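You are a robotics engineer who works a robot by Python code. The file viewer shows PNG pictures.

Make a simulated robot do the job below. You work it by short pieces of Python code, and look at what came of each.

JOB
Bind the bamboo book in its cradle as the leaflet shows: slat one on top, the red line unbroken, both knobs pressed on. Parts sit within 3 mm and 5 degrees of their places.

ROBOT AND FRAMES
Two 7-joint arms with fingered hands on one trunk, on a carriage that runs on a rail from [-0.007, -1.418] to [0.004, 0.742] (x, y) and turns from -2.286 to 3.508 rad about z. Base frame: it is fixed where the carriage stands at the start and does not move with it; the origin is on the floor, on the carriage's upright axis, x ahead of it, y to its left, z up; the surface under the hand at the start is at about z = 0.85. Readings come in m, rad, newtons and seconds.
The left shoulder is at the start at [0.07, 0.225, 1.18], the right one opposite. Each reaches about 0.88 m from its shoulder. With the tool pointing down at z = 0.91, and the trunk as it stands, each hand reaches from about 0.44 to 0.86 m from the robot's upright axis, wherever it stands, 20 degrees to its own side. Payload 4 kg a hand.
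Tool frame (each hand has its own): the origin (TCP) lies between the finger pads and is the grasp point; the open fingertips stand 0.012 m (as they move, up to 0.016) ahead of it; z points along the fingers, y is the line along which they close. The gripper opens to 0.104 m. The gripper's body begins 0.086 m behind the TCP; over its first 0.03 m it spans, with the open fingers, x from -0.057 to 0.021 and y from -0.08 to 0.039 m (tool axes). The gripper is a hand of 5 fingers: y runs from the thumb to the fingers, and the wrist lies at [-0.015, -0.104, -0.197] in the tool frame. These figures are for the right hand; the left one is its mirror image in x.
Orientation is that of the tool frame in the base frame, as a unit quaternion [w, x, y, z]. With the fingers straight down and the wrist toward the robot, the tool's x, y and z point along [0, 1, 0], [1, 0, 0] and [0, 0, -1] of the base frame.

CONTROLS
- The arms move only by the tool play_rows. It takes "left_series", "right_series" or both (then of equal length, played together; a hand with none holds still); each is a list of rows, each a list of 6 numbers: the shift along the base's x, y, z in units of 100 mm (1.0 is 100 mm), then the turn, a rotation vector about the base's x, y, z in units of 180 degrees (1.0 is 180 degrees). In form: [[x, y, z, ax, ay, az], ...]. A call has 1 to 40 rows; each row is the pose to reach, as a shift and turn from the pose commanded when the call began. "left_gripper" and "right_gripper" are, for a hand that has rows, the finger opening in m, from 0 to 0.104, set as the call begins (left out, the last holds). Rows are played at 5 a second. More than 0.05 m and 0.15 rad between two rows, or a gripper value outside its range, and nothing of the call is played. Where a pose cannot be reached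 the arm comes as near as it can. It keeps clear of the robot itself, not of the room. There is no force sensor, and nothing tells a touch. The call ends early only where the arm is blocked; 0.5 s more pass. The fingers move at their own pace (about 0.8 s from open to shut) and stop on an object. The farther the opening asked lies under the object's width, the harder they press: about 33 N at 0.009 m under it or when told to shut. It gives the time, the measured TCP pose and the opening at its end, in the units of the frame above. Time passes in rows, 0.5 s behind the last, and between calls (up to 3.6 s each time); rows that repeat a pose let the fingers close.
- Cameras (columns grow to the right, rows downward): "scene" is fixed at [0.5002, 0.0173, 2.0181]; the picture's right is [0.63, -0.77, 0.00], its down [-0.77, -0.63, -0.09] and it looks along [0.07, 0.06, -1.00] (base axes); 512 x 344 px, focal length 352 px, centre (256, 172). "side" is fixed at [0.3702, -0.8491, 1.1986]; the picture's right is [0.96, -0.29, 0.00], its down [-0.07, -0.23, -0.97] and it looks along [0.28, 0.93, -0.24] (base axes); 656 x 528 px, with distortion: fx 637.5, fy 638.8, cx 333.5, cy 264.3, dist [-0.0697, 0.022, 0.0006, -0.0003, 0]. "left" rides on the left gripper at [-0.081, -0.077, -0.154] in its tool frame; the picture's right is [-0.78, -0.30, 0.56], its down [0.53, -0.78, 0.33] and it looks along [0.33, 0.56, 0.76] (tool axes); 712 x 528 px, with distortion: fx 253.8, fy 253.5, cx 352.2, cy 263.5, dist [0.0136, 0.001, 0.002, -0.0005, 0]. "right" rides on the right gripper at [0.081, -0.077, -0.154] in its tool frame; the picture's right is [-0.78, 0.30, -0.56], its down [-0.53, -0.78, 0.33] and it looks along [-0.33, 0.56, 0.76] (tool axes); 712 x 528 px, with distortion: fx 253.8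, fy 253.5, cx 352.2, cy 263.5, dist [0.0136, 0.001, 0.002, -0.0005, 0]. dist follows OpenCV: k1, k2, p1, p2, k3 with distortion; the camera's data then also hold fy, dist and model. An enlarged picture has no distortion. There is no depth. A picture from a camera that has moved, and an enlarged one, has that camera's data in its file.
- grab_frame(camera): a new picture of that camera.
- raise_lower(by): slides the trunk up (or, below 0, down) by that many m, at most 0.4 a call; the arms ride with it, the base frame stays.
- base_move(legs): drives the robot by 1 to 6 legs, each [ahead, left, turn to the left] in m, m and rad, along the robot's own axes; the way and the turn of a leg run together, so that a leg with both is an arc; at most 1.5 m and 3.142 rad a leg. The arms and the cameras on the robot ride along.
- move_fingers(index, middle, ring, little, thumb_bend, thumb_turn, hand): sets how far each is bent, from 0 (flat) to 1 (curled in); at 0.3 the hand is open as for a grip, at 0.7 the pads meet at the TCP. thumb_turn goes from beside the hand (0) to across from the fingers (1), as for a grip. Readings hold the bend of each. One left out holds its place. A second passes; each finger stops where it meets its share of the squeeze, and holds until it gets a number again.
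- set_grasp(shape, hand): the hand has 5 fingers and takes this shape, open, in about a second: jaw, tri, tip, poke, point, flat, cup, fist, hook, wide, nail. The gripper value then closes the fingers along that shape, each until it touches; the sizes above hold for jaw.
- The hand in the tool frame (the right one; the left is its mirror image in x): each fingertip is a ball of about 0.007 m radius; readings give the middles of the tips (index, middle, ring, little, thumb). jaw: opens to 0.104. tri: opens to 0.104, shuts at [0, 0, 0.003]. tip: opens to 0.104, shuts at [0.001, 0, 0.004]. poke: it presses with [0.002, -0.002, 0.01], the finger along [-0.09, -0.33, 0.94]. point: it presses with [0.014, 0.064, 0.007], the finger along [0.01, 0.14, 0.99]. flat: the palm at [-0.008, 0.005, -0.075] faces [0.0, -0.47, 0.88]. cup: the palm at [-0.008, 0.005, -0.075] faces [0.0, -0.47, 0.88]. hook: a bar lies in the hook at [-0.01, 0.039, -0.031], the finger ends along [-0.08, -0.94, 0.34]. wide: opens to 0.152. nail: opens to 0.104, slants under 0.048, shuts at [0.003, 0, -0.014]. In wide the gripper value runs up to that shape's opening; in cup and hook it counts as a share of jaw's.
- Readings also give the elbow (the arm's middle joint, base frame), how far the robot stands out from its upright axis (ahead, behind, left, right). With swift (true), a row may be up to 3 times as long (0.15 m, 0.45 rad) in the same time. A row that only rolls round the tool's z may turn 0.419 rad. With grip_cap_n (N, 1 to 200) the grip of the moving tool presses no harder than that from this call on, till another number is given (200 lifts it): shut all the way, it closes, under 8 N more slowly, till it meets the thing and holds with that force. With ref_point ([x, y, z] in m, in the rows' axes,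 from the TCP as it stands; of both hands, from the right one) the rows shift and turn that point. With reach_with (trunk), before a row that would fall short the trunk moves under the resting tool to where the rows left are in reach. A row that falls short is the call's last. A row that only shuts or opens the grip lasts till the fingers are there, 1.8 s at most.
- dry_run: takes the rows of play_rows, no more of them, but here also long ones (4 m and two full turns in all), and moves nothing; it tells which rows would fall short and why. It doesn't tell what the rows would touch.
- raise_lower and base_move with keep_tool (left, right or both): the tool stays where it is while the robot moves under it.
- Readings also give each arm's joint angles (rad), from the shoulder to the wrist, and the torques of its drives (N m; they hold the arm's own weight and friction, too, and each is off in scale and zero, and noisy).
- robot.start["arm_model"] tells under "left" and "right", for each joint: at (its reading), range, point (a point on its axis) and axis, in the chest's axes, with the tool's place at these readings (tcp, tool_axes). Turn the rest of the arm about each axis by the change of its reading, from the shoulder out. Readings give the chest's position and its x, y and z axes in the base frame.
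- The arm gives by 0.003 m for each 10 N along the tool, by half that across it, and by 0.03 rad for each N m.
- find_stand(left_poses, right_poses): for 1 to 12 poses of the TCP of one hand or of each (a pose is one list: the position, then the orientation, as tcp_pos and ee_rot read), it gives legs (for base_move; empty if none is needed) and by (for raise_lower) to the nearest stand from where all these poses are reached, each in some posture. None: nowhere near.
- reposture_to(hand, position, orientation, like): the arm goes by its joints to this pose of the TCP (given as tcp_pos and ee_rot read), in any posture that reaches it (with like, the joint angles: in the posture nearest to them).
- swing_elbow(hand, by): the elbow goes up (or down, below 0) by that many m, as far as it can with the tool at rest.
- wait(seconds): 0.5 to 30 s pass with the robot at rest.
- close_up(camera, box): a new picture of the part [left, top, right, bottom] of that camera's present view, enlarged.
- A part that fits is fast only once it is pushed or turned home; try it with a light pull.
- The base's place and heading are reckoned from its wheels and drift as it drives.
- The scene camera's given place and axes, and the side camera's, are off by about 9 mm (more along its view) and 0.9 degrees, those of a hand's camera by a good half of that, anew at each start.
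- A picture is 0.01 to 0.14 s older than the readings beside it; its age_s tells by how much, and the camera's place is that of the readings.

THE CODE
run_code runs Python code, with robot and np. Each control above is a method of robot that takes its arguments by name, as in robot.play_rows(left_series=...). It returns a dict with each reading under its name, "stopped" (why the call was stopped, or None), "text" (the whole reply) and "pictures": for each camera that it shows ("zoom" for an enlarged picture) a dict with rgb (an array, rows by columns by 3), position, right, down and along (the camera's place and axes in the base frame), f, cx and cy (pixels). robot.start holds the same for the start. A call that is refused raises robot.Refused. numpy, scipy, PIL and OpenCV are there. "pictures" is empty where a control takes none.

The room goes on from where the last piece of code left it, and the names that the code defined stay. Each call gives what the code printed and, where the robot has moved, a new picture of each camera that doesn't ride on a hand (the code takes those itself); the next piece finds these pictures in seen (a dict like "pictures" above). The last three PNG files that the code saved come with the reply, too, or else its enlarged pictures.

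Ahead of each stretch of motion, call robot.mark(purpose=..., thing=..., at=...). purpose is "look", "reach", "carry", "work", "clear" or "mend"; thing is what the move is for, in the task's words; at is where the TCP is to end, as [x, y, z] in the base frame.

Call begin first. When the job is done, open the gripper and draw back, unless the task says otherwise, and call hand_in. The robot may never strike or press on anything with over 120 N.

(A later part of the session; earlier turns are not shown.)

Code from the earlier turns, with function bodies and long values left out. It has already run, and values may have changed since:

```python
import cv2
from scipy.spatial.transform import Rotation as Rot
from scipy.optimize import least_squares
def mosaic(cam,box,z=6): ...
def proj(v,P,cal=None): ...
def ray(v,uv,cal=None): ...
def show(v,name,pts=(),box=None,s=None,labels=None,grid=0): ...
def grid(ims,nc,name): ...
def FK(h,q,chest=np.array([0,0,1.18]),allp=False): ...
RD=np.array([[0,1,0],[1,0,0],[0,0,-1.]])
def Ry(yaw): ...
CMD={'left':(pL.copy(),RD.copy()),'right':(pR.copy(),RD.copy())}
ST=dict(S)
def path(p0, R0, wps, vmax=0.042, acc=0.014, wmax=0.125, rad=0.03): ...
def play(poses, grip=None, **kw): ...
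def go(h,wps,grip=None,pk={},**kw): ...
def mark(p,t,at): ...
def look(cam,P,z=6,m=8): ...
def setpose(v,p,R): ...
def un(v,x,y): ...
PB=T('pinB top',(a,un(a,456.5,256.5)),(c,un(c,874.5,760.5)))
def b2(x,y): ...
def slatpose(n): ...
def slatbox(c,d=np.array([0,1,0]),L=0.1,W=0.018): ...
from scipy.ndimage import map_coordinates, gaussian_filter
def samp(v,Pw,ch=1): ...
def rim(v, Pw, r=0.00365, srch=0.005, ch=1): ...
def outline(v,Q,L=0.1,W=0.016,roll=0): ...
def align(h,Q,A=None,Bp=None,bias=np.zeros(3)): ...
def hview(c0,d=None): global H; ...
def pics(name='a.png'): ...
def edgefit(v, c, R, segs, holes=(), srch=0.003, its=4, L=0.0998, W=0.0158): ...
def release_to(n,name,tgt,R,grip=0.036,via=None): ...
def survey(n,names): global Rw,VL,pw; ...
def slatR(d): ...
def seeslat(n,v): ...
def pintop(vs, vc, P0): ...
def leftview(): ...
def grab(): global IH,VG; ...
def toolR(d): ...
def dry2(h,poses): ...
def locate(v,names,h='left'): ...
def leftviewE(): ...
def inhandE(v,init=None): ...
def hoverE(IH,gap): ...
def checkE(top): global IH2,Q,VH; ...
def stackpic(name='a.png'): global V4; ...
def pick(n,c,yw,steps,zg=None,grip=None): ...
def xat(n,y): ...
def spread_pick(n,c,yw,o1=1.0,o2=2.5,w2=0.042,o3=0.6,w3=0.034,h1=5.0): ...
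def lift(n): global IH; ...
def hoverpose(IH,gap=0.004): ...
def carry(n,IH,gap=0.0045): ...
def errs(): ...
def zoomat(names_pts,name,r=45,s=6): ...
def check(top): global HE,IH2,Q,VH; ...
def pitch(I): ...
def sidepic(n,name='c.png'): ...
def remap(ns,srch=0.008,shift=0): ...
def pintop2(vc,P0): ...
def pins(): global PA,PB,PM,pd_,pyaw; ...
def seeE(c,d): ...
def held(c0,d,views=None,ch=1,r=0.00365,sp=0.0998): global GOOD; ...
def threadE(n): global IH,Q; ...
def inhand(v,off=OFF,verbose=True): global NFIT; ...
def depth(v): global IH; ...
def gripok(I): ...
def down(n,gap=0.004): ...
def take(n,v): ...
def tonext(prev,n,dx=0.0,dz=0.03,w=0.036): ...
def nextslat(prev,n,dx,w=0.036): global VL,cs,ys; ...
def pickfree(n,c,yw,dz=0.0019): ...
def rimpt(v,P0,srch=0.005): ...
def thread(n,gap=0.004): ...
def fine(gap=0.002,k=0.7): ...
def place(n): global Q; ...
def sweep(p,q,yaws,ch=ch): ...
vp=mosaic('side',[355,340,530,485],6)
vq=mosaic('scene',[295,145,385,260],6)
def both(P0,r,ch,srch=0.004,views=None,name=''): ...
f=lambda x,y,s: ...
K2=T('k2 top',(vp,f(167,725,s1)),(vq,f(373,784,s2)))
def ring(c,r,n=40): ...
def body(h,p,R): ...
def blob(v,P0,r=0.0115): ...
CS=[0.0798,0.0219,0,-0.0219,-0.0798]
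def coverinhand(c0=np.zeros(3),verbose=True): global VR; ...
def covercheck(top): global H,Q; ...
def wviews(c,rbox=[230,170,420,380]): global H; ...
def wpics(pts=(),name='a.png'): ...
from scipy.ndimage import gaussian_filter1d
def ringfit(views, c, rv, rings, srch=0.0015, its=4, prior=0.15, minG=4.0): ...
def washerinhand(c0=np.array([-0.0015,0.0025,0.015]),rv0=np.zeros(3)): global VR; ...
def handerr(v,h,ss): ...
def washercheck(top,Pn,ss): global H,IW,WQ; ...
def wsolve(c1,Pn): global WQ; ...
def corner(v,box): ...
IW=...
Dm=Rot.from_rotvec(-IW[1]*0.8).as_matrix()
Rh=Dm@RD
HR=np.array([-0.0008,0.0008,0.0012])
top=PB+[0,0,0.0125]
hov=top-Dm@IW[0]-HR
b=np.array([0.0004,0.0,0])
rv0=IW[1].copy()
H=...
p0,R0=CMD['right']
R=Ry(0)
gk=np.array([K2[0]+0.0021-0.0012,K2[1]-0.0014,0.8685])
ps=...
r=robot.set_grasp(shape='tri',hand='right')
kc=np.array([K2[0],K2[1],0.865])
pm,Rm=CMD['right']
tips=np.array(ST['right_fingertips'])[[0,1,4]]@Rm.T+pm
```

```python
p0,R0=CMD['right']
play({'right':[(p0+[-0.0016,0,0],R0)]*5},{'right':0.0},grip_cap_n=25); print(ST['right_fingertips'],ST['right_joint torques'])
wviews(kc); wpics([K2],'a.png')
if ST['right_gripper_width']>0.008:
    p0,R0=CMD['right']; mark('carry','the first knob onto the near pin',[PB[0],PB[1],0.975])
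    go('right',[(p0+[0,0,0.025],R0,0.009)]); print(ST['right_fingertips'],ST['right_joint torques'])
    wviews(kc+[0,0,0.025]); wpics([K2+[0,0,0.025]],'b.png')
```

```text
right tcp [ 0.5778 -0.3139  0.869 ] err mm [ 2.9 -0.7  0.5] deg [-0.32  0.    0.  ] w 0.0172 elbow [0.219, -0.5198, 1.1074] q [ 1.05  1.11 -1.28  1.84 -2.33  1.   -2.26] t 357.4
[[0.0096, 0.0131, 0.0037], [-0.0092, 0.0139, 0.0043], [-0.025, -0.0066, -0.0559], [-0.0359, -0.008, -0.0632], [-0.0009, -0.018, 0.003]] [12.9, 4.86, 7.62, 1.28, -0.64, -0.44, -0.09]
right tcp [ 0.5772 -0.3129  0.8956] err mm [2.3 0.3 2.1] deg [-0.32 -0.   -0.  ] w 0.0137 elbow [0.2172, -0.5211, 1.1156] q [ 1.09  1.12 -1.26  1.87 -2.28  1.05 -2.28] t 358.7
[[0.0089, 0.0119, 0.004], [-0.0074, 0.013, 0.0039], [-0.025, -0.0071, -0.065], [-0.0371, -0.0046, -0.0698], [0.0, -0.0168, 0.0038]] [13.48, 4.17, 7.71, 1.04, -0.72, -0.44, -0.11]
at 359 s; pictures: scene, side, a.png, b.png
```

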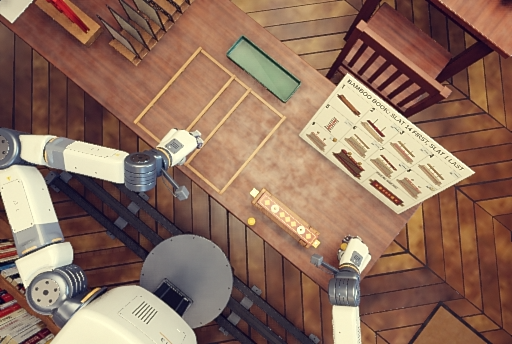

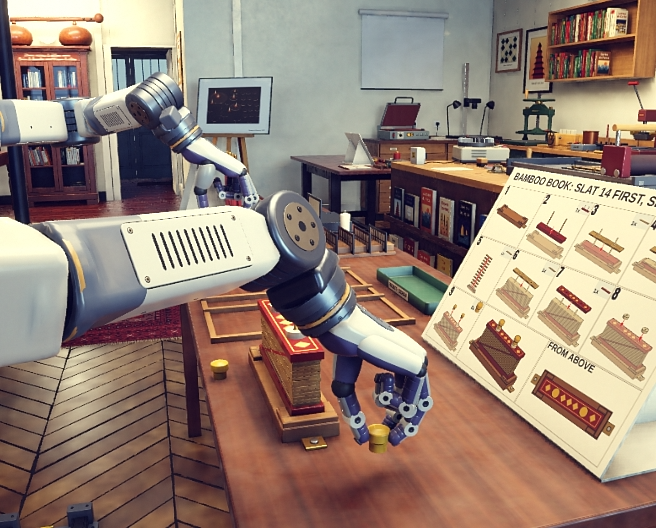

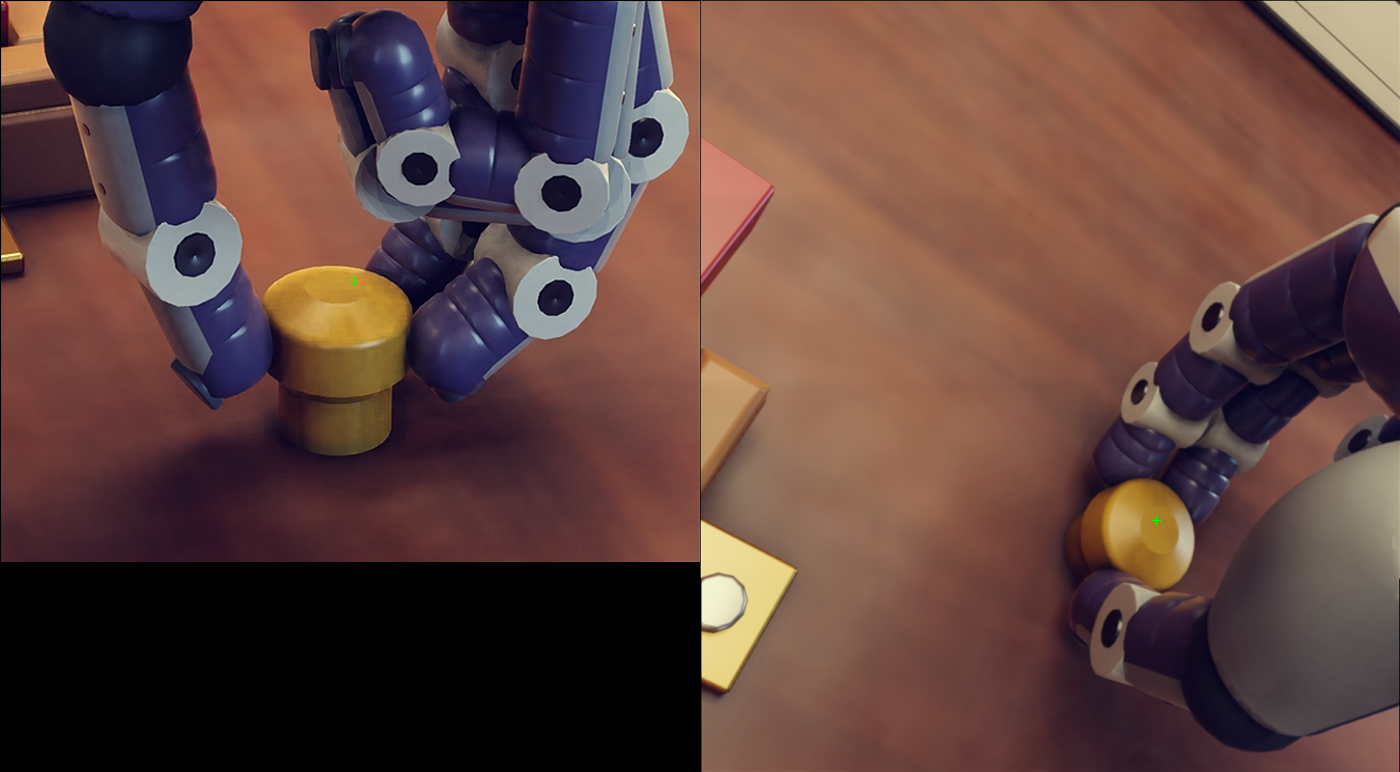

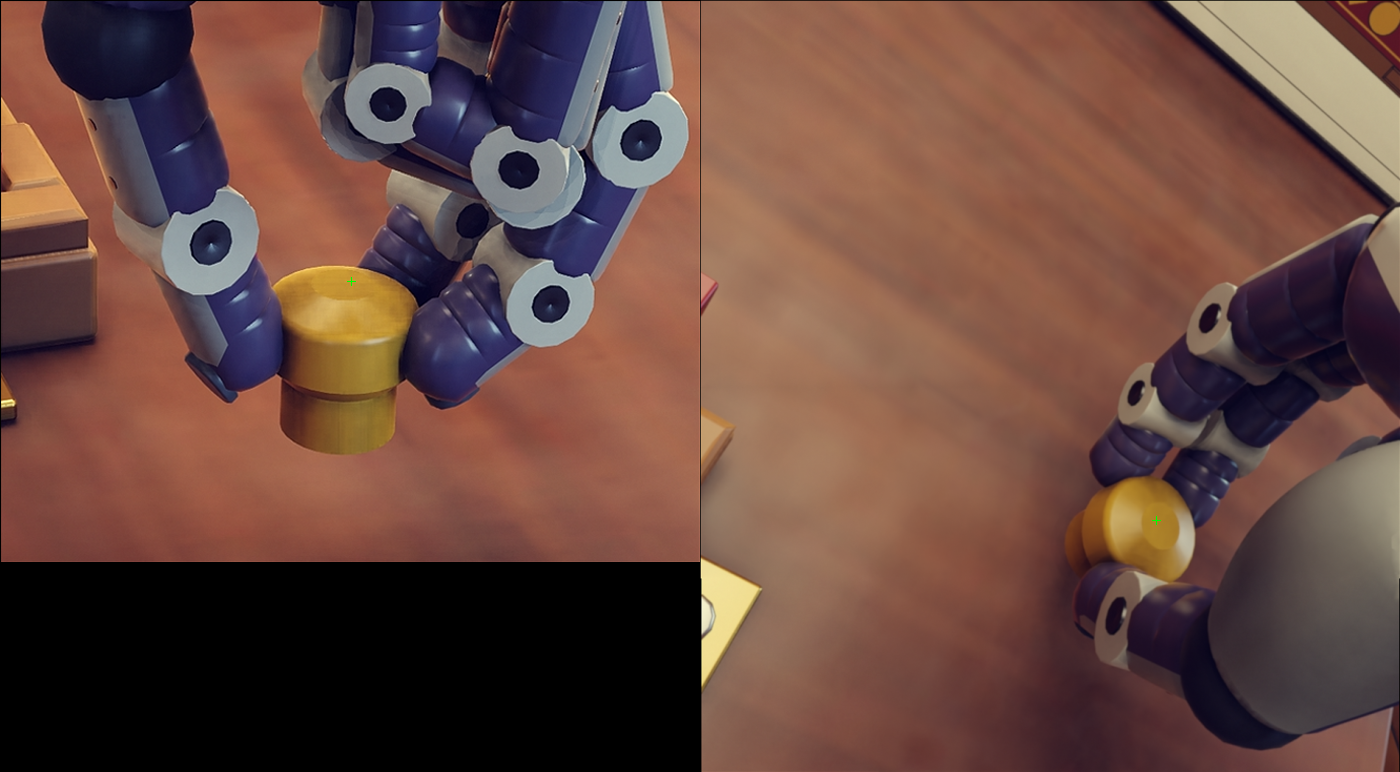

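```python
from scipy.spatial import ConvexHull
from matplotlib.path import Path as MPath
```

```text
Traceback (most recent call last):
  File "code129", line 2, in <module>
    from matplotlib.path import Path as MPath
ModuleNotFoundError: No module named 'matplotlib'
at 359 s; pictures: none, as the robot has not moved
```

```python
from scipy.spatial import ConvexHull
CAP=np.vstack([ring([0,0,z],r,72) for r,z in ((0.0117,0.0118),(0.012,0.0124),(0.012,0.0200),(0.0117,0.0208),(0.011,0.0215),(0.005,0.024))])
STEM=np.vstack([ring([0,0,z],r,72) for r,z in ((0.009,0.0),(0.009,0.0092))])
def ktf(x,q): return x[:3]+q@Rot.from_rotvec([x[3],x[4],0]).as_matrix().T
def ksil(v,x):
    out=[]; hs=[]
    for M in (CAP,STEM):
        u=proj(v,ktf(x,M)); hs.append((M,u,ConvexHull(u).vertices))
    for i,(M,u,h) in enumerate(hs):
        other=hs[1-i][1][hs[1-i][2]].astype(np.float32); cen=u[h].mean(0)
        for a,b in zip(h,np.roll(h,-1)):
            L=np.linalg.norm(u[b]-u[a]); 
            if L<1e-3: continue
            nr=np.array([(u[b]-u[a])[1],-(u[b]-u[a])[0]])/L; nr=nr if nr@(u[a]-cen)>0 else -nr
            k=max(1,int(round(L/5)))
            for t in (np.arange(k)+.5)/k:
                uv=u[a]+(u[b]-u[a])*t
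                if cv2.pointPolygonTest(other,(float(uv[0]),float(uv[1])),True)>-4: continue
                out.append((M[a]+(M[b]-M[a])*t,uv,nr))
    return out
def knobfit(views,x0,srch=0.002,its=5,pt=0.004,pr=0.1):
    x=np.array(x0,float)
    for it in range(its):
        O=[]
        for k,v in views.items():
            im=cv2.GaussianBlur(v.img.astype(np.float32),(0,0),0.8); Y=(im[...,1]-im[...,2])/(im[...,1]+im[...,2]+20)
            sc=v.f/np.linalg.norm(x[:3]-v.pos); ss=np.arange(-srch*sc-5,srch*sc+5,0.25)
            for q,uv,nr in ksil(v,x):
                pp=uv+ss[:,None]*nr; S=lambda I:map_coordinates(I,[pp[:,1],pp[:,0]],order=1,mode='nearest')
                g=S(Y); d=-gaussian_filter1d(g,5,order=1)*4; m=d.argmax()
                if d[m]<0.02 or m<10 or m>len(d)-11: continue
                o=[S(im[...,c])[min(m+14,len(ss)-1)] for c in range(3)]
                if o[2]>o[0]*0.92 and o[2]>o[1]*1.05: continue   # a finger
                G=S(im[...,1]); lo,hi=max(m-12,0),min(m+12,len(ss)-1); dg=np.abs(gaussian_filter1d(G,3,order=1))[lo:hi]
                if dg.max()*4>4: m=lo+dg.argmax()
                O.append((k,q,pp[m],nr))
        def f(x):
            r=[]
            for k,v in views.items():
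                o=[a for a in O if a[0]==k]
                if o: r.append(((proj(v,ktf(x,np.array([a[1] for a in o])))-np.array([a[2] for a in o]))*np.array([a[3] for a in o])).sum(1))
            return np.concatenate(r+[(x[:3]-x0[:3])/pt,(x[3:]-x0[3:])/pr])
        s=least_squares(f,x,loss='cauchy',f_scale=0.6 if it>1 else 1.5,x_scale=0.001); x=s.x; srch=max(srch*0.55,0.0004)
    global KO; KO=O
    return x,[sum(a[0]==k for a in O) for k in views],np.median(np.abs(s.fun))
def kshow(views,x,name='a.png',r=130):
    ims=[]
    for k,v in views.items():
        c=proj(v,ktf(x,np.array([0,0,0.012]))); ims.append(show(v,None,[a[2] for a in KO if a[0]==k][::2]+[proj(v,x[:3])],box=np.concatenate([c-r,c+r]),s=2.6))
    grid(ims,len(ims),name)
x,n,e=knobfit({'s':vp,'c':vq},np.array([K2[0],K2[1],0.849,0,0])); print('on the table',x,np.degrees(x[3:]),n,e)
x0=np.array([K2[0]-0.002,K2[1],0.874,0,0])
for sel in (['side'],['right'],['side','right']):
    x,n,e=knobfit({k:H[k] for k in sel},x0,srch=0.003); print(sel,((x[:3]-CMD['right'][0])*1000).round(2),np.degrees(x[3:]).round(2),n,e)
kshow(H,x)
```

```text
on the table [ 0.5756 -0.3116  0.8489 -0.0028  0.0045] [-0.1593  0.2582] [87, 45] 0.2251968455471177
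['side'] [ -0.42   3.52 -20.44] [0.09 0.97] [50] 0.08983547400257932
['right'] [  0.32  -0.27 -20.2 ] [0.09 0.62] [49] 0.1501177976303214
['side', 'right'] [ -1.73   0.44 -18.69] [-0.81  3.27] [51, 47] 0.5454481540863364
at 359 s; pictures: a.png
```

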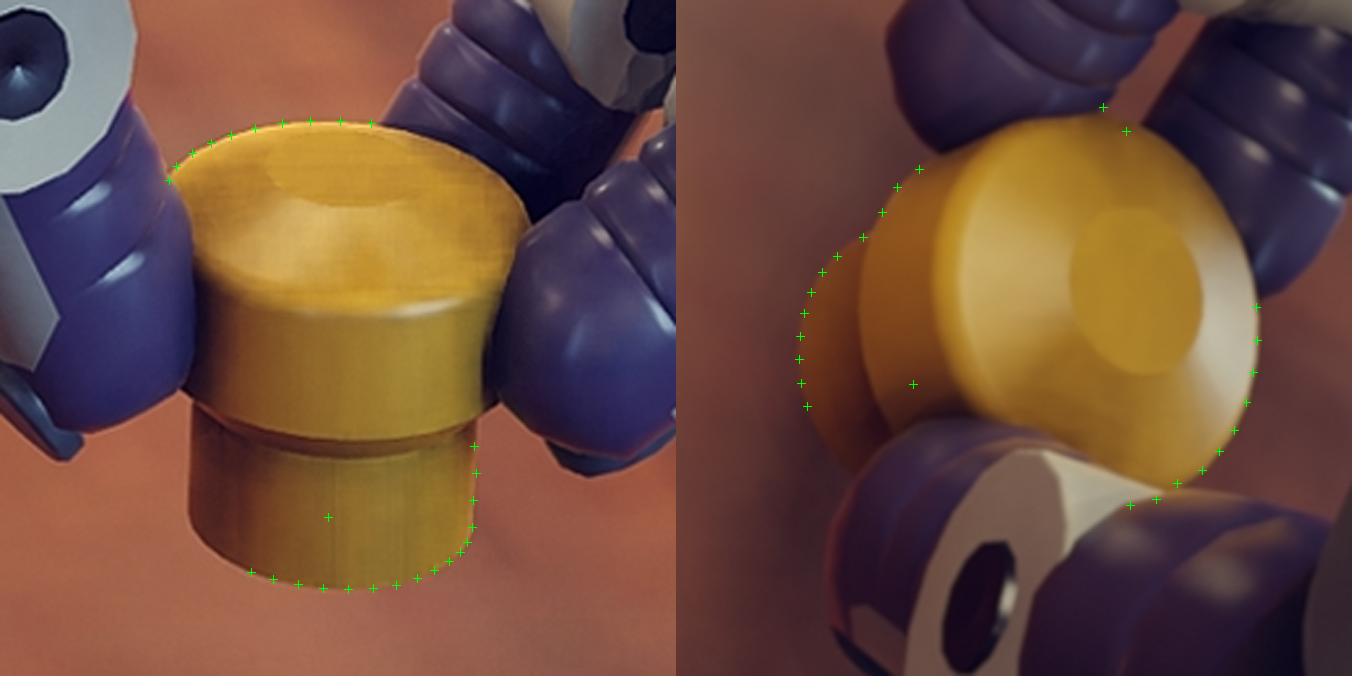

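```python
def knobinhand(h,x0):
    v=setpose(mosaic(h,[300,225,420,345] if h=='right' else [290,225,410,345],6),np.zeros(3),RD)
    x,n,e=knobfit({'h':v},np.array(x0,float),srch=0.002); print('knob in hand mm',(x[:3]*1000).round(2),np.degrees(x[3:]).round(2),n,round(e,2))
    global VK; VK=v
    return x
def knobcheck(h,Pn,ss,pic='a.png'):
    global H,IK_,KQ
    IK_=knobinhand(h,IK_)
    H={'side':look('side',np.array([Pn+[0.03,0,0.04],Pn-[0.03,0,0.02]]),m=6),h:mosaic(h,[200,170,440,400] if h=='right' else [272,170,512,400],5)}
    p,R=handerr(H[h],h,ss); c1=p+R@RD.T@IK_[:3]
    x,n,e=knobfit({'side':H['side']},np.concatenate([c1,[0,0]]),srch=0.002,pt=0.002)
    uv=proj(H['side'],x[:3]); o,d=ray(H['side'],uv); c2=o+d*(c1[1]-o[1])/d[1]
    print('by hand cam',((c1-Pn)*1000).round(2),'side at that y',((c2-Pn)*1000).round(2),'side alone',((x[:3]-Pn)*1000).round(2),'tilt',np.degrees(x[3:]).round(1),n,round(e,2))
    KQ=(c1+c2)/2; wpics([KQ,Pn],pic); return KQ
IK_=np.array([0.0003,-0.0003,-0.0202,0,0.01])
Dm=Rot.from_rotvec([0,-0.012,0]).as_matrix(); Rh=Dm@RD; HR=np.array([-0.0012,0.0011,0.0012])
hov=PB+[0,0,0.004]-Dm@IK_[:3]-HR; p0,R0=CMD['right']
go('right',[(np.array([0.570,-0.295,0.99]),R0,None,0.05),(np.array([0.545,-0.22,1.02]),Rh,None,0.04),(hov+[0,0,0.028],Rh,None,0.016),(hov,Rh,0.009)])
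knobcheck('right',PB,CS[1:4]); TQ0=np.array(ST['right_joint torques']); print(TQ0)
```

```text
right tcp [ 0.53   -0.1628  0.9882] err mm [1.6 0.9 2. ] deg [-0.08 -0.04 -0.  ] w 0.0111 elbow [0.2985, -0.4668, 1.1221] q [ 1.27  0.85 -1.23  2.13 -2.29  1.53 -1.96] t 361.4
knob in hand mm [ -0.21   1.98 -20.48] [-0.7   0.34] [28] 0.2
pnp n 3 dpos mm [-0.97  1.81  1.7 ] deg [ 0.04  0.   -0.04] res px [0.  0.1 0. ]
by hand cam [-0.28  3.    4.21] side at that y [-0.88  3.    3.82] side alone [-0.18  6.06  2.78] tilt [0.4 0.6] [69] 0.07
[14.16  1.83  7.2   0.84 -0.83 -0.24 -0.1 ]
at 361 s; pictures: scene, side, a.png
```

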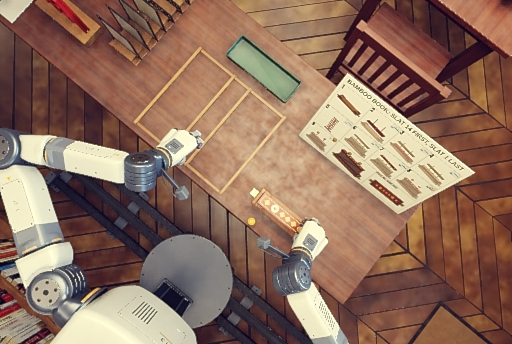

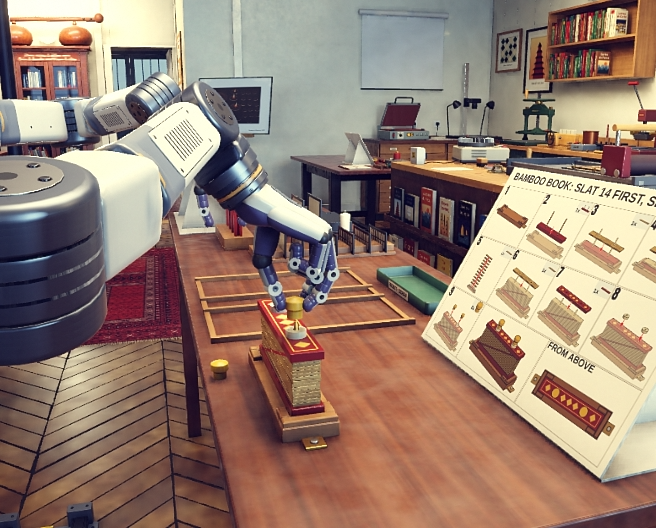

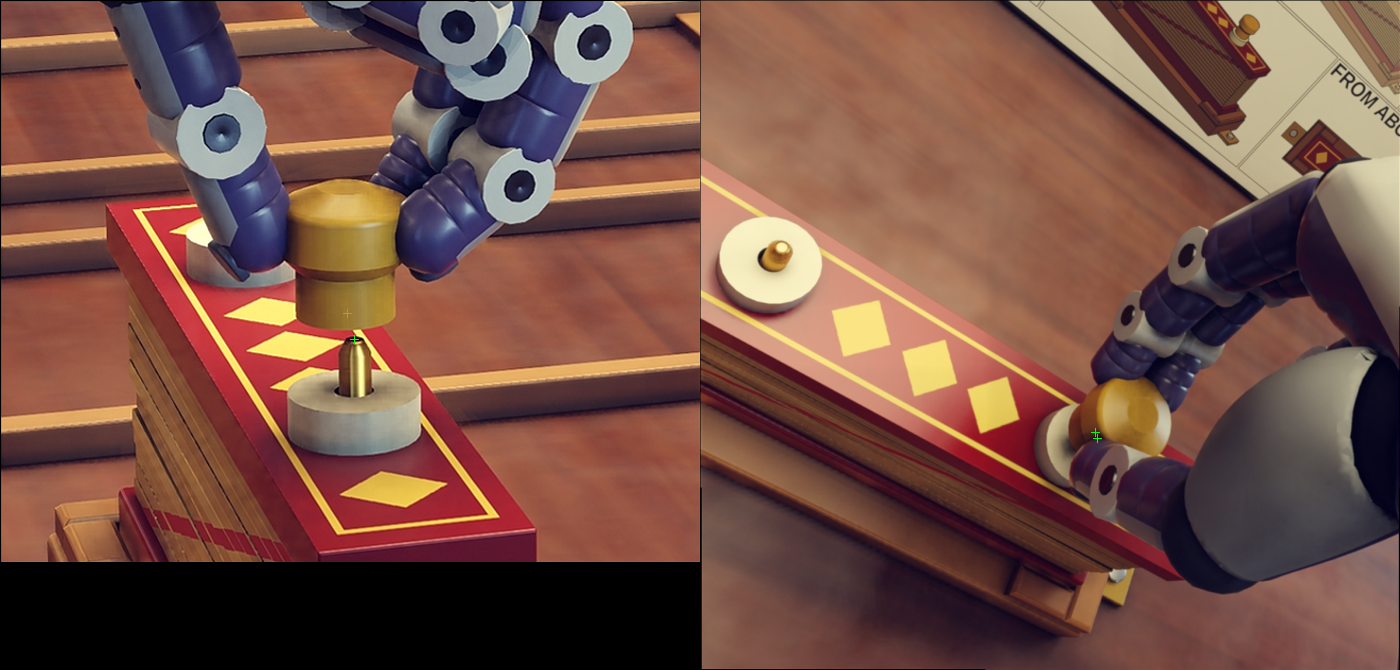

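```python
knobcheck('right',PB,CS[1:4],'b.png'); IK_=knobinhand('right',IK_)
pts=np.vstack([ktf(IK_,ring([0,0,0.024],0.005,16)),ktf(IK_,ring([0,0,0.0],0.009,24)),ktf(IK_,ring([0,0,0.0118],0.0117,24))])
show(VK,'a.png',proj(VK,pts),s=1.3)
r=robot.grab_frame(camera='right'); print(r['right_gripper_width'] if 'right_gripper_width' in r else r['text'][:300])
```

```text
knob in hand mm [ -0.26   2.   -20.45] [-0.66  0.52] [29] 0.21
pnp n 3 dpos mm [-0.94  1.81  1.63] deg [ 0.03  0.   -0.04] res px [0.  0.1 0.1]
by hand cam [-0.3   3.02  4.17] side at that y [-0.89  3.02  3.81] side alone [-0.22  5.99  2.8 ] tilt [0.3 0.7] [69] 0.05
knob in hand mm [ -0.19   1.98 -20.49] [-0.69  0.28] [29] 0.24
taken
at 361 s; pictures: b.png, a.png
```

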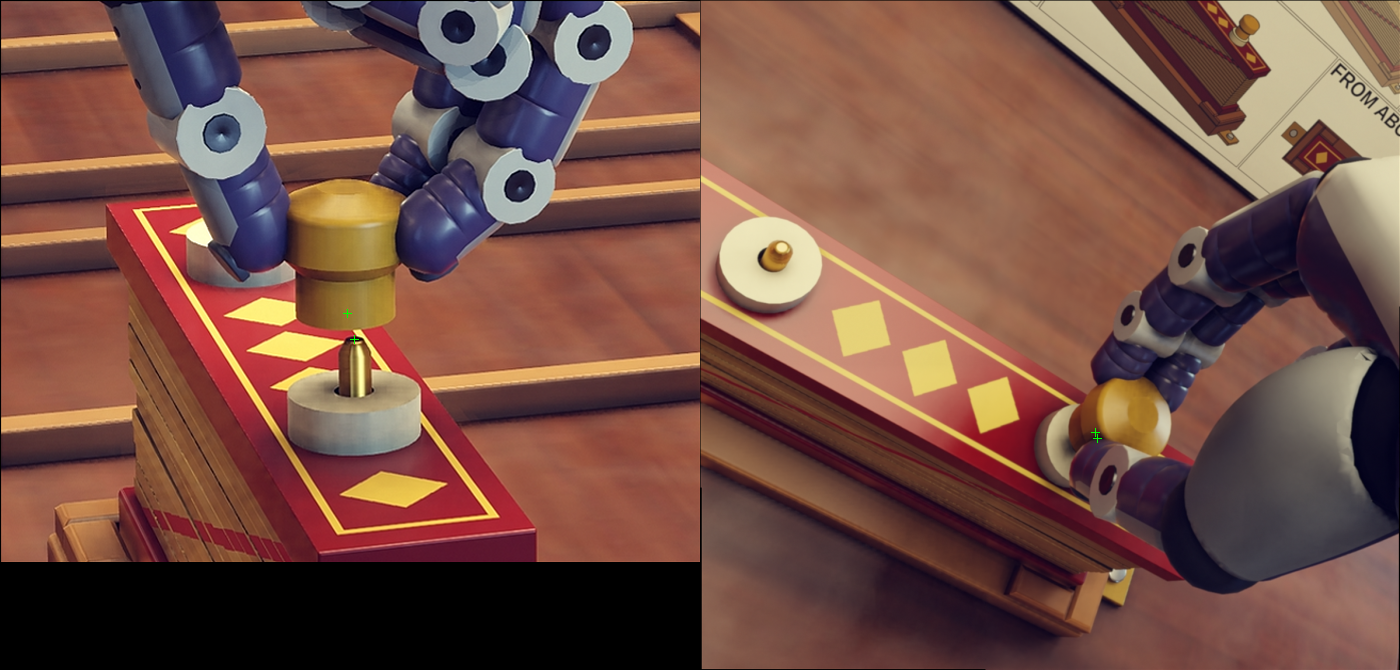

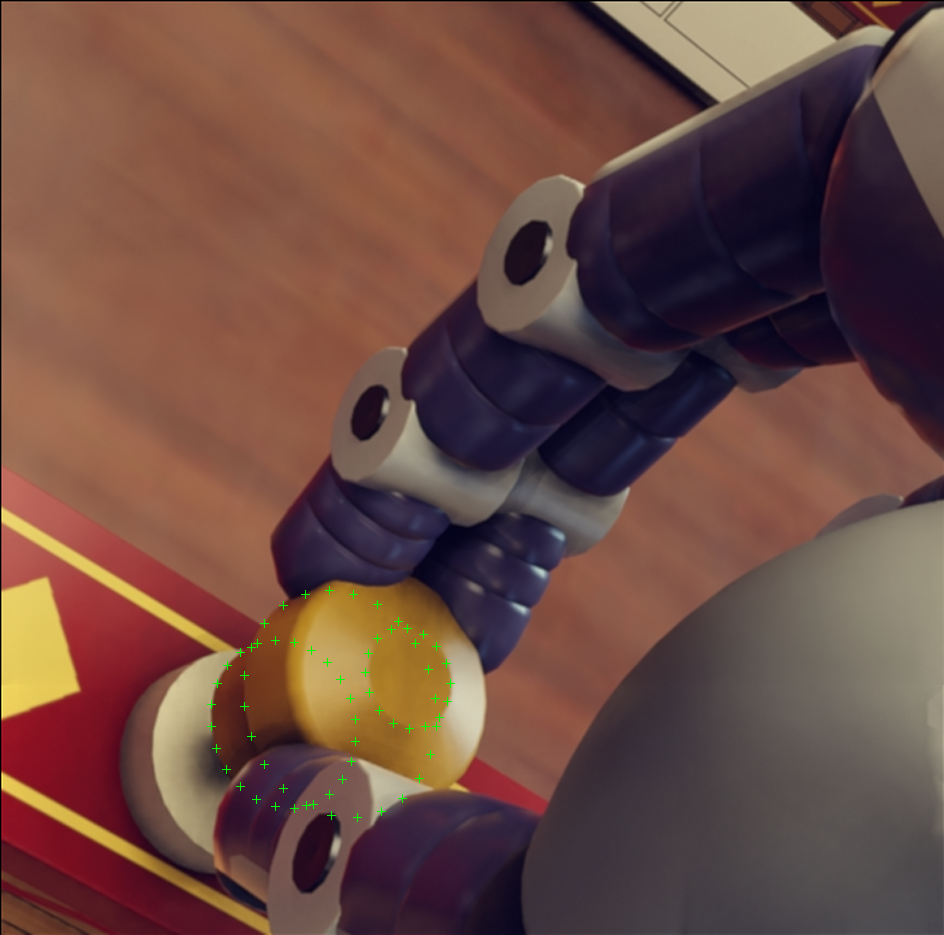

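```python
p0,R0=CMD['right']
go('right',[(p0+[0.0007,-0.0025,-0.002],R0,0.002)])
knobcheck('right',PB,CS[1:4]); TQ0=np.array(ST['right_joint torques']); print(TQ0,ST['right_fingertips'])
```

```text
right tcp [ 0.5295 -0.1661  0.9863] err mm [0.4 0.1 2.1] deg [-0.08 -0.04 -0.  ] w 0.0115 elbow [0.296, -0.4686, 1.1241] q [ 1.27  0.86 -1.23  2.13 -2.29  1.52 -1.96] t 362.2
knob in hand mm [ -1.06   2.38 -19.92] [-0.41  2.93] [26] 0.3
pnp n 3 dpos mm [-1.28  1.59  2.24] deg [ 0.03  0.   -0.04] res px [0.  0.1 0.1]
by hand cam [-0.74  0.68  3.3 ] side at that y [-0.41  0.68  2.19] side alone [-0.28  1.2   2.01] tilt [-0.1  0. ] [61] 0.19
[14.15  1.93  7.31  0.91 -0.92 -0.27 -0.1 ] [[0.0102, 0.0107, 0.0037], [-0.0048, 0.0121, 0.0035], [-0.0243, -0.0037, -0.0666], [-0.0371, -0.0046, -0.0698], [0.0046, -0.0174, 0.0028]]
at 362 s; pictures: scene, side, a.png
```

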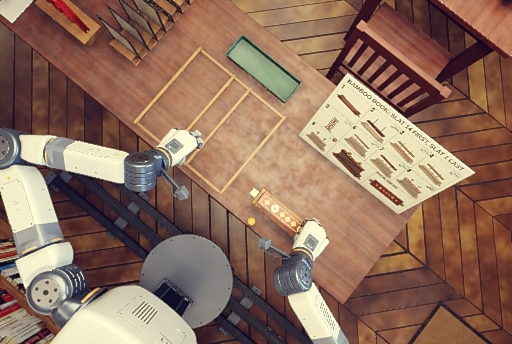

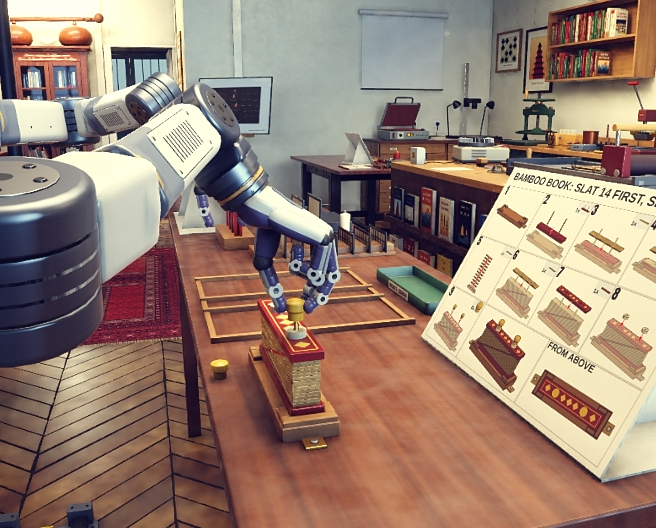

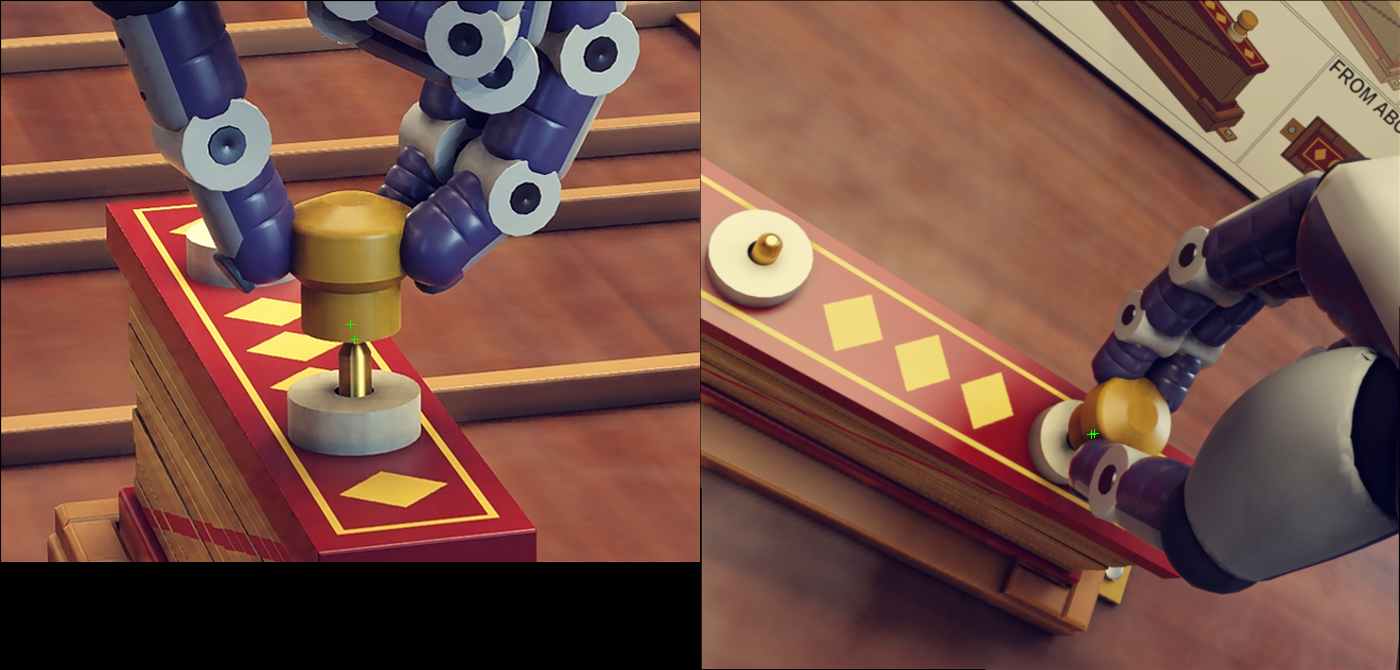

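```python
p0,R0=CMD['right']; mark('work','press the first knob onto the near pin',[PB[0],PB[1],0.973])
go('right',[(p0+[0.0003,-0.0001,-0.002],R0,0.0015,0.0005),(p0+[0.0003,-0.0001,-0.0065],R0,0.002)])
IK_=np.array([-0.0002,0.002,-0.0205,0,0.005])
knobcheck('right',PB,CS[1:4]); print(np.array(ST['right_joint torques'])-TQ0,ST['right_fingertips'])
```

```text
right tcp [ 0.5309 -0.1676  0.9807] err mm [ 1.5 -1.3  3. ] deg [-0.08 -0.04 -0.  ] w 0.0121 elbow [0.2989, -0.4675, 1.1196] q [ 1.26  0.86 -1.24  2.12 -2.31  1.51 -1.96] t 363.3
knob in hand mm [ -2.35   1.95 -19.83] [-0.14  9.72] [34] 0.54
pnp n 3 dpos mm [-1.1   1.32  2.03] deg [ 0.02  0.   -0.02] res px [0. 0. 0.]
by hand cam [-1.55 -0.12 -3.33] side at that y [ 0.12 -0.12 -4.19] side alone [ 0.45  1.31 -4.7 ] tilt [0.2 0.5] [63] 0.07
[-0.02 -0.91 -0.29 -0.51 -0.04  0.    0.05] [[0.0085, 0.0108, 0.0026], [-0.0048, 0.0121, 0.0035], [-0.0243, -0.0037, -0.0666], [-0.0371, -0.0046, -0.0698], [0.0046, -0.0174, 0.0028]]
at 363 s; pictures: scene, side, a.png
```

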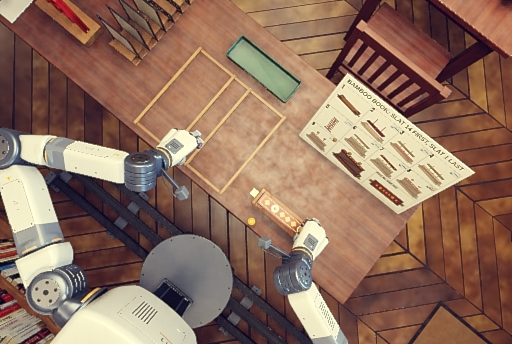

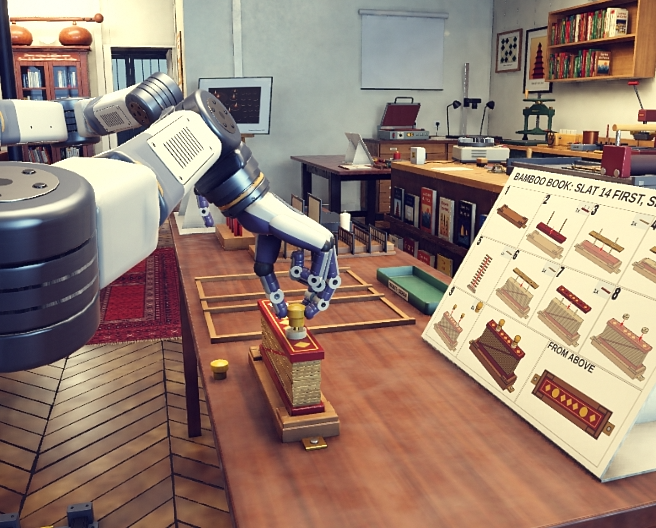

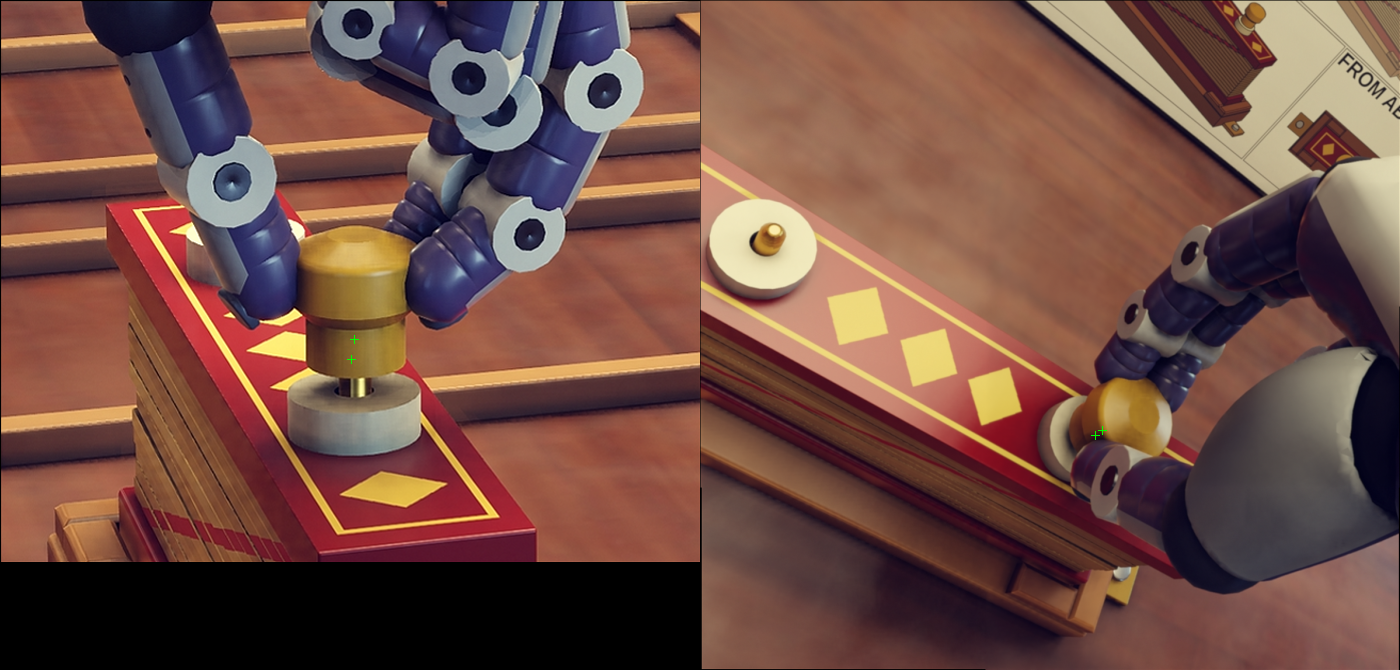

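```python
def force(h,T0):
    q=np.array(ST[h+'_joint angles']); p,_=FK(h,q); J=np.array([(FK(h,q+np.eye(7)[i]*1e-4)[0]-p)/1e-4 for i in range(7)])
    dT=np.array(ST[h+'_joint torques'])-T0; w=np.array([1/0.5,1/0.6,1/0.4,1/0.4,1/0.1,1/0.1,1/0.06])
    F=np.linalg.lstsq(J*w[:,None],dT*w,rcond=None)[0]; print('force by the hand N',F.round(1),'dT',dT.round(2)); return F
def knobside(Pn,z0,name='a.png'):
    v=look('side',np.array([Pn+[0.025,0,0.025],Pn-[0.025,0,0.02]]),m=4)
    x,n,e=knobfit({'side':v},np.array([Pn[0],Pn[1],z0,0,0]),srch=0.003,pt=0.003)
    o,d=ray(v,proj(v,x[:3])); c=o+d*(Pn[1]-o[1])/d[1]; print('knob foot over washer mm',round((c[2]-0.955)*1000,2),'x',round((c[0]-Pn[0])*1000,2),'tilt',np.degrees(x[3:]).round(1),n,round(e,2))
    u=proj(v,Pn); show(v,name,box=[u[0]-200,u[1]-170,u[0]+200,u[1]+150],s=2.2); return c
p0,R0=CMD['right']; pz0=p0.copy()
go('right',[(p0+[0,0,-0.008],R0,0.002)])
force('right',TQ0); knobside(PB,0.9555); print(ST['right_fingertips'])
```

```text
right tcp [ 0.5312 -0.1677  0.975 ] err mm [ 1.8 -1.4  5.3] deg [ 0.   -0.28 -0.  ] w 0.0121 elbow [0.2945, -0.4708, 1.1161] q [ 1.25  0.86 -1.25  2.12 -2.33  1.5  -1.96] t 364.5
force by the hand N [ 1.8  0.9 -8.7] dT [-3.53 -0.18 -3.19 -0.72  0.54  0.14 -0.01]
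knob foot over washer mm -0.16 x 0.09 tilt [-0.  -0.1] [62] 0.07
[[0.0085, 0.0108, 0.0026], [-0.0055, 0.0119, 0.0031], [-0.0243, -0.0037, -0.0666], [-0.0371, -0.0046, -0.0698], [0.0033, -0.018, 0.0027]]
at 365 s; pictures: scene, side, a.png
```

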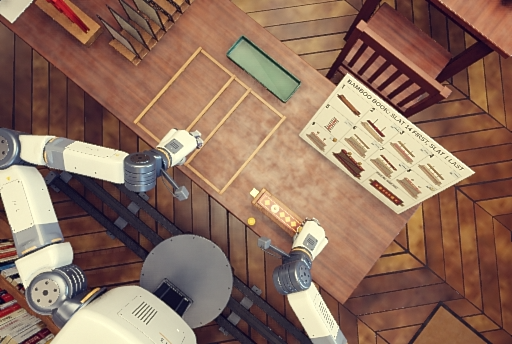

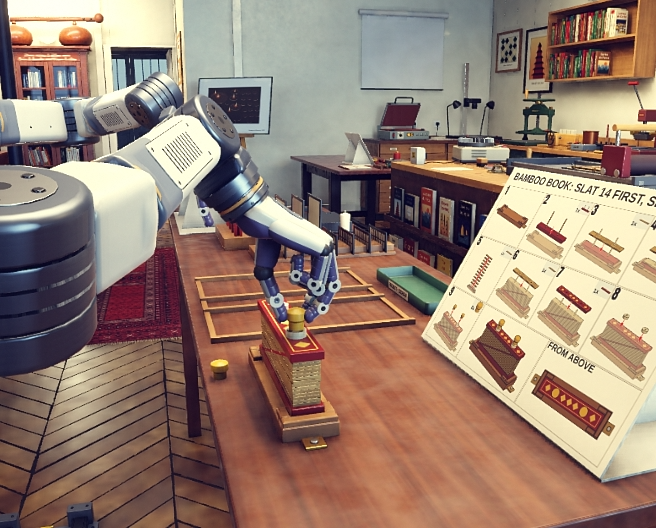

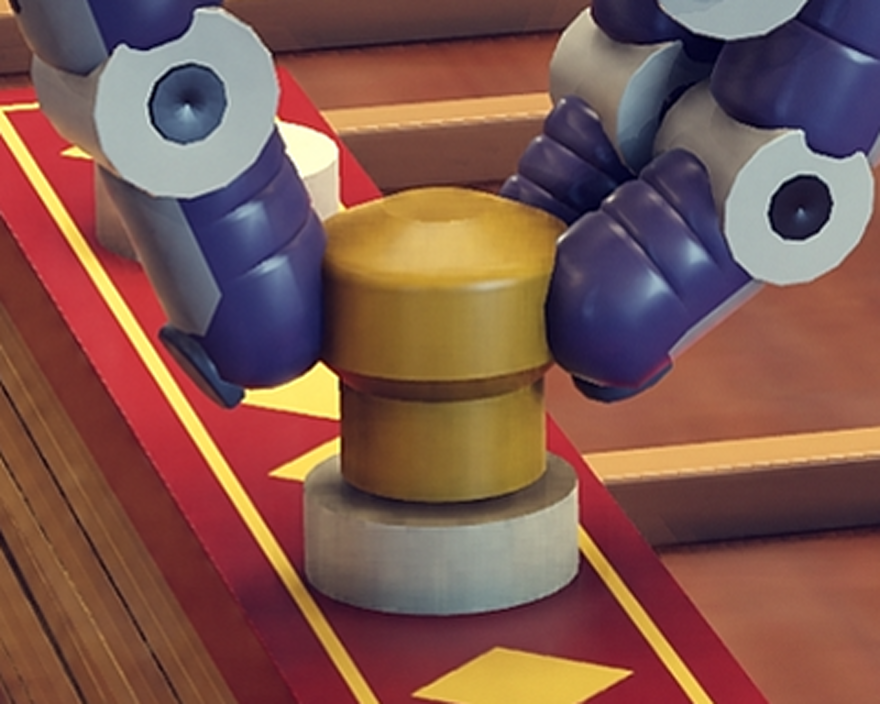

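```python
p0,R0=CMD['right']
go('right',[(p0+[0,0,-0.0055],R0,0.002)])
force('right',TQ0); knobside(PB,0.9545); print(ST['right_fingertips'])
```

```text
right tcp [ 0.5325 -0.165   0.9742] err mm [ 3.1  1.3 10. ] deg [ 0.08 -0.53 -0.16] w 0.0128 elbow [0.2936, -0.4713, 1.1176] q [ 1.24  0.86 -1.25  2.12 -2.33  1.49 -1.95] t 365.3
force by the hand N [  2.3   1.8 -17.3] dT [-7.61 -0.63 -6.52 -0.94  1.3   0.39 -0.1 ]
knob foot over washer mm -0.22 x 0.11 tilt [-0.2 -0.3] [61] 0.11
[[0.0085, 0.0108, 0.0026], [-0.0057, 0.0123, 0.0032], [-0.0243, -0.0037, -0.0666], [-0.0371, -0.0046, -0.0698], [0.0018, -0.0168, 0.0019]]
at 365 s; pictures: scene, side, a.png
```

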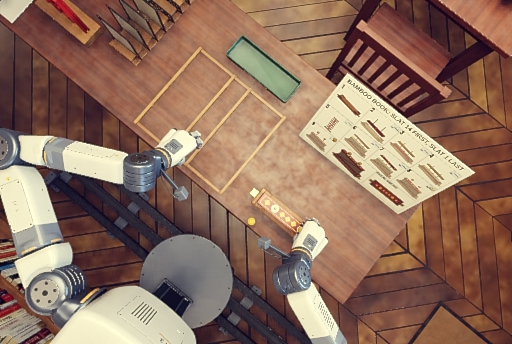

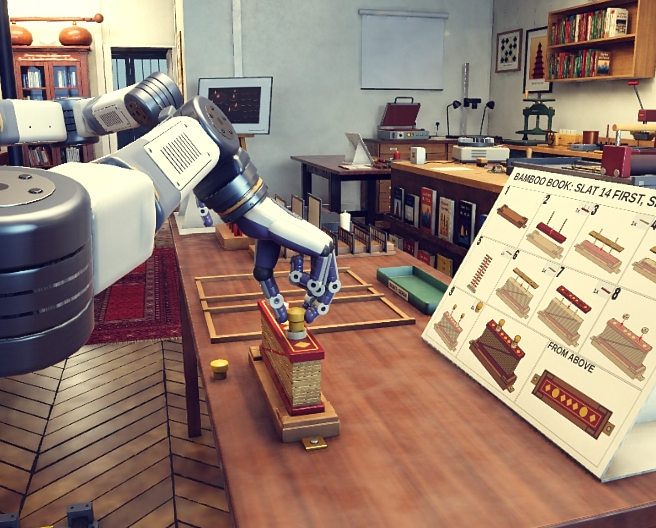

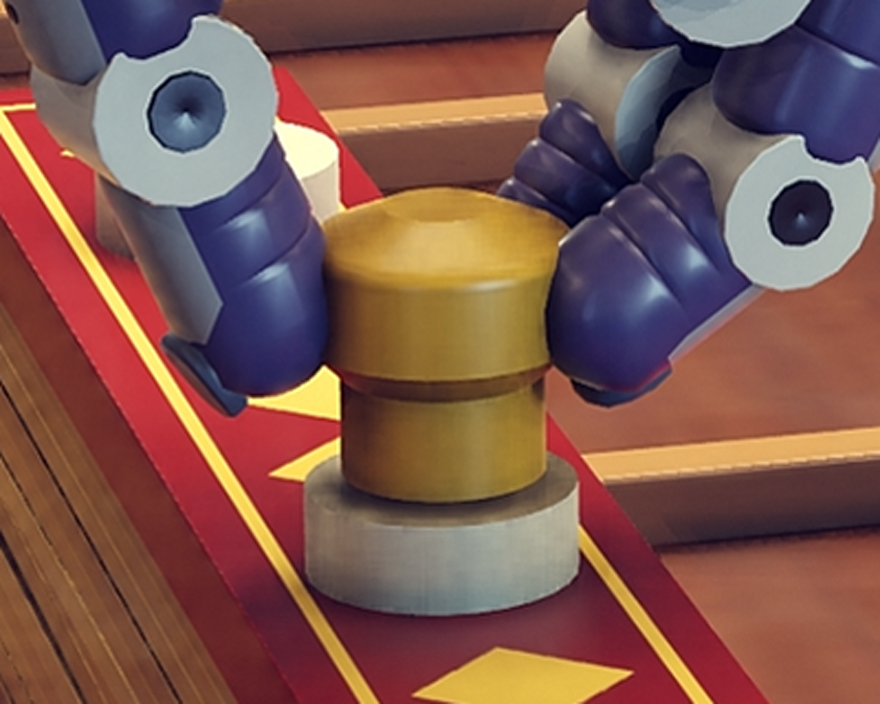

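```python
def gapview():
    return look('side',np.array([PB+[0.03,-0.05,0.025],PB+[-0.04,-0.06,-0.10]]),m=4)
G0=gapview()
p0,R0=CMD['right']; mark('work','try the first knob with a light pull',[PB[0],PB[1],0.977])
go('right',[(np.array([p0[0],p0[1],pz0[2]-0.0015]),R0,0.003)])
force('right',TQ0); knobside(PB,0.956); G1=gapview()
def shiftpx(A,B,Pw,hw=(40,14)):
    u=proj(A,Pw).round().astype(int); a=A.img[u[1]-hw[1]:u[1]+hw[1],u[0]-hw[0]:u[0]+hw[0]].astype(np.float32); b=B.img[u[1]-hw[1]-25:u[1]+hw[1]+25,u[0]-hw[0]-8:u[0]+hw[0]+8].astype(np.float32)
    m=cv2.matchTemplate(b,a,cv2.TM_CCOEFF_NORMED); i,j=np.unravel_index(m.argmax(),m.shape); sc=A.f/np.linalg.norm(Pw-A.pos)/1000*0.95
    di=0 if i in(0,m.shape[0]-1) else 0.5*(m[i-1,j]-m[i+1,j])/(m[i-1,j]-2*m[i,j]+m[i+1,j])
    return round(-(i+di-25)/sc,2),round((j-8)/sc,2),round(float(m.max()),2)
for nm,Pw in (('knob',PB+[0,-0.011,0.003]),('washer',PB+[0,-0.012,-0.015]),('cover end',PB+[0,-0.054,-0.018]),('board end',PB+[0,-0.054,-0.084]),('cradle',PB+[-0.02,-0.068,-0.092])): print(nm,'up, right mm',shiftpx(G0,G1,Pw))
grid([show(G0,None,s=0.9),show(G1,None,s=0.9)],2,'b.png')
```

```text
right tcp [ 0.5306 -0.1651  0.9766] err mm [1.2 1.2 0.4] deg [-0.08  0.12  0.08] w 0.013 elbow [0.2979, -0.4683, 1.1188] q [ 1.25  0.86 -1.24  2.12 -2.32  1.5  -1.96] t 366.8
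force by the hand N [ 0.5 -1.5  3. ] dT [ 1.71  0.04  1.   -0.34 -0.5   0.16 -0.03]
knob foot over washer mm -0.34 x 1.33 tilt [0.2 0.5] [58] 0.07
knob up, right mm (np.float64(-0.1), np.float64(0.6), 0.84)
washer up, right mm (np.float64(-0.01), np.float64(1.62), 0.98)
cover end up, right mm (np.float64(-0.2), np.float64(0.19), 0.99)
board end up, right mm (np.float64(-0.18), np.float64(1.4), 0.97)
cradle up, right mm (np.float64(0.0), np.float64(0.0), 1.0)
at 367 s; pictures: scene, side, a.png, b.png
```

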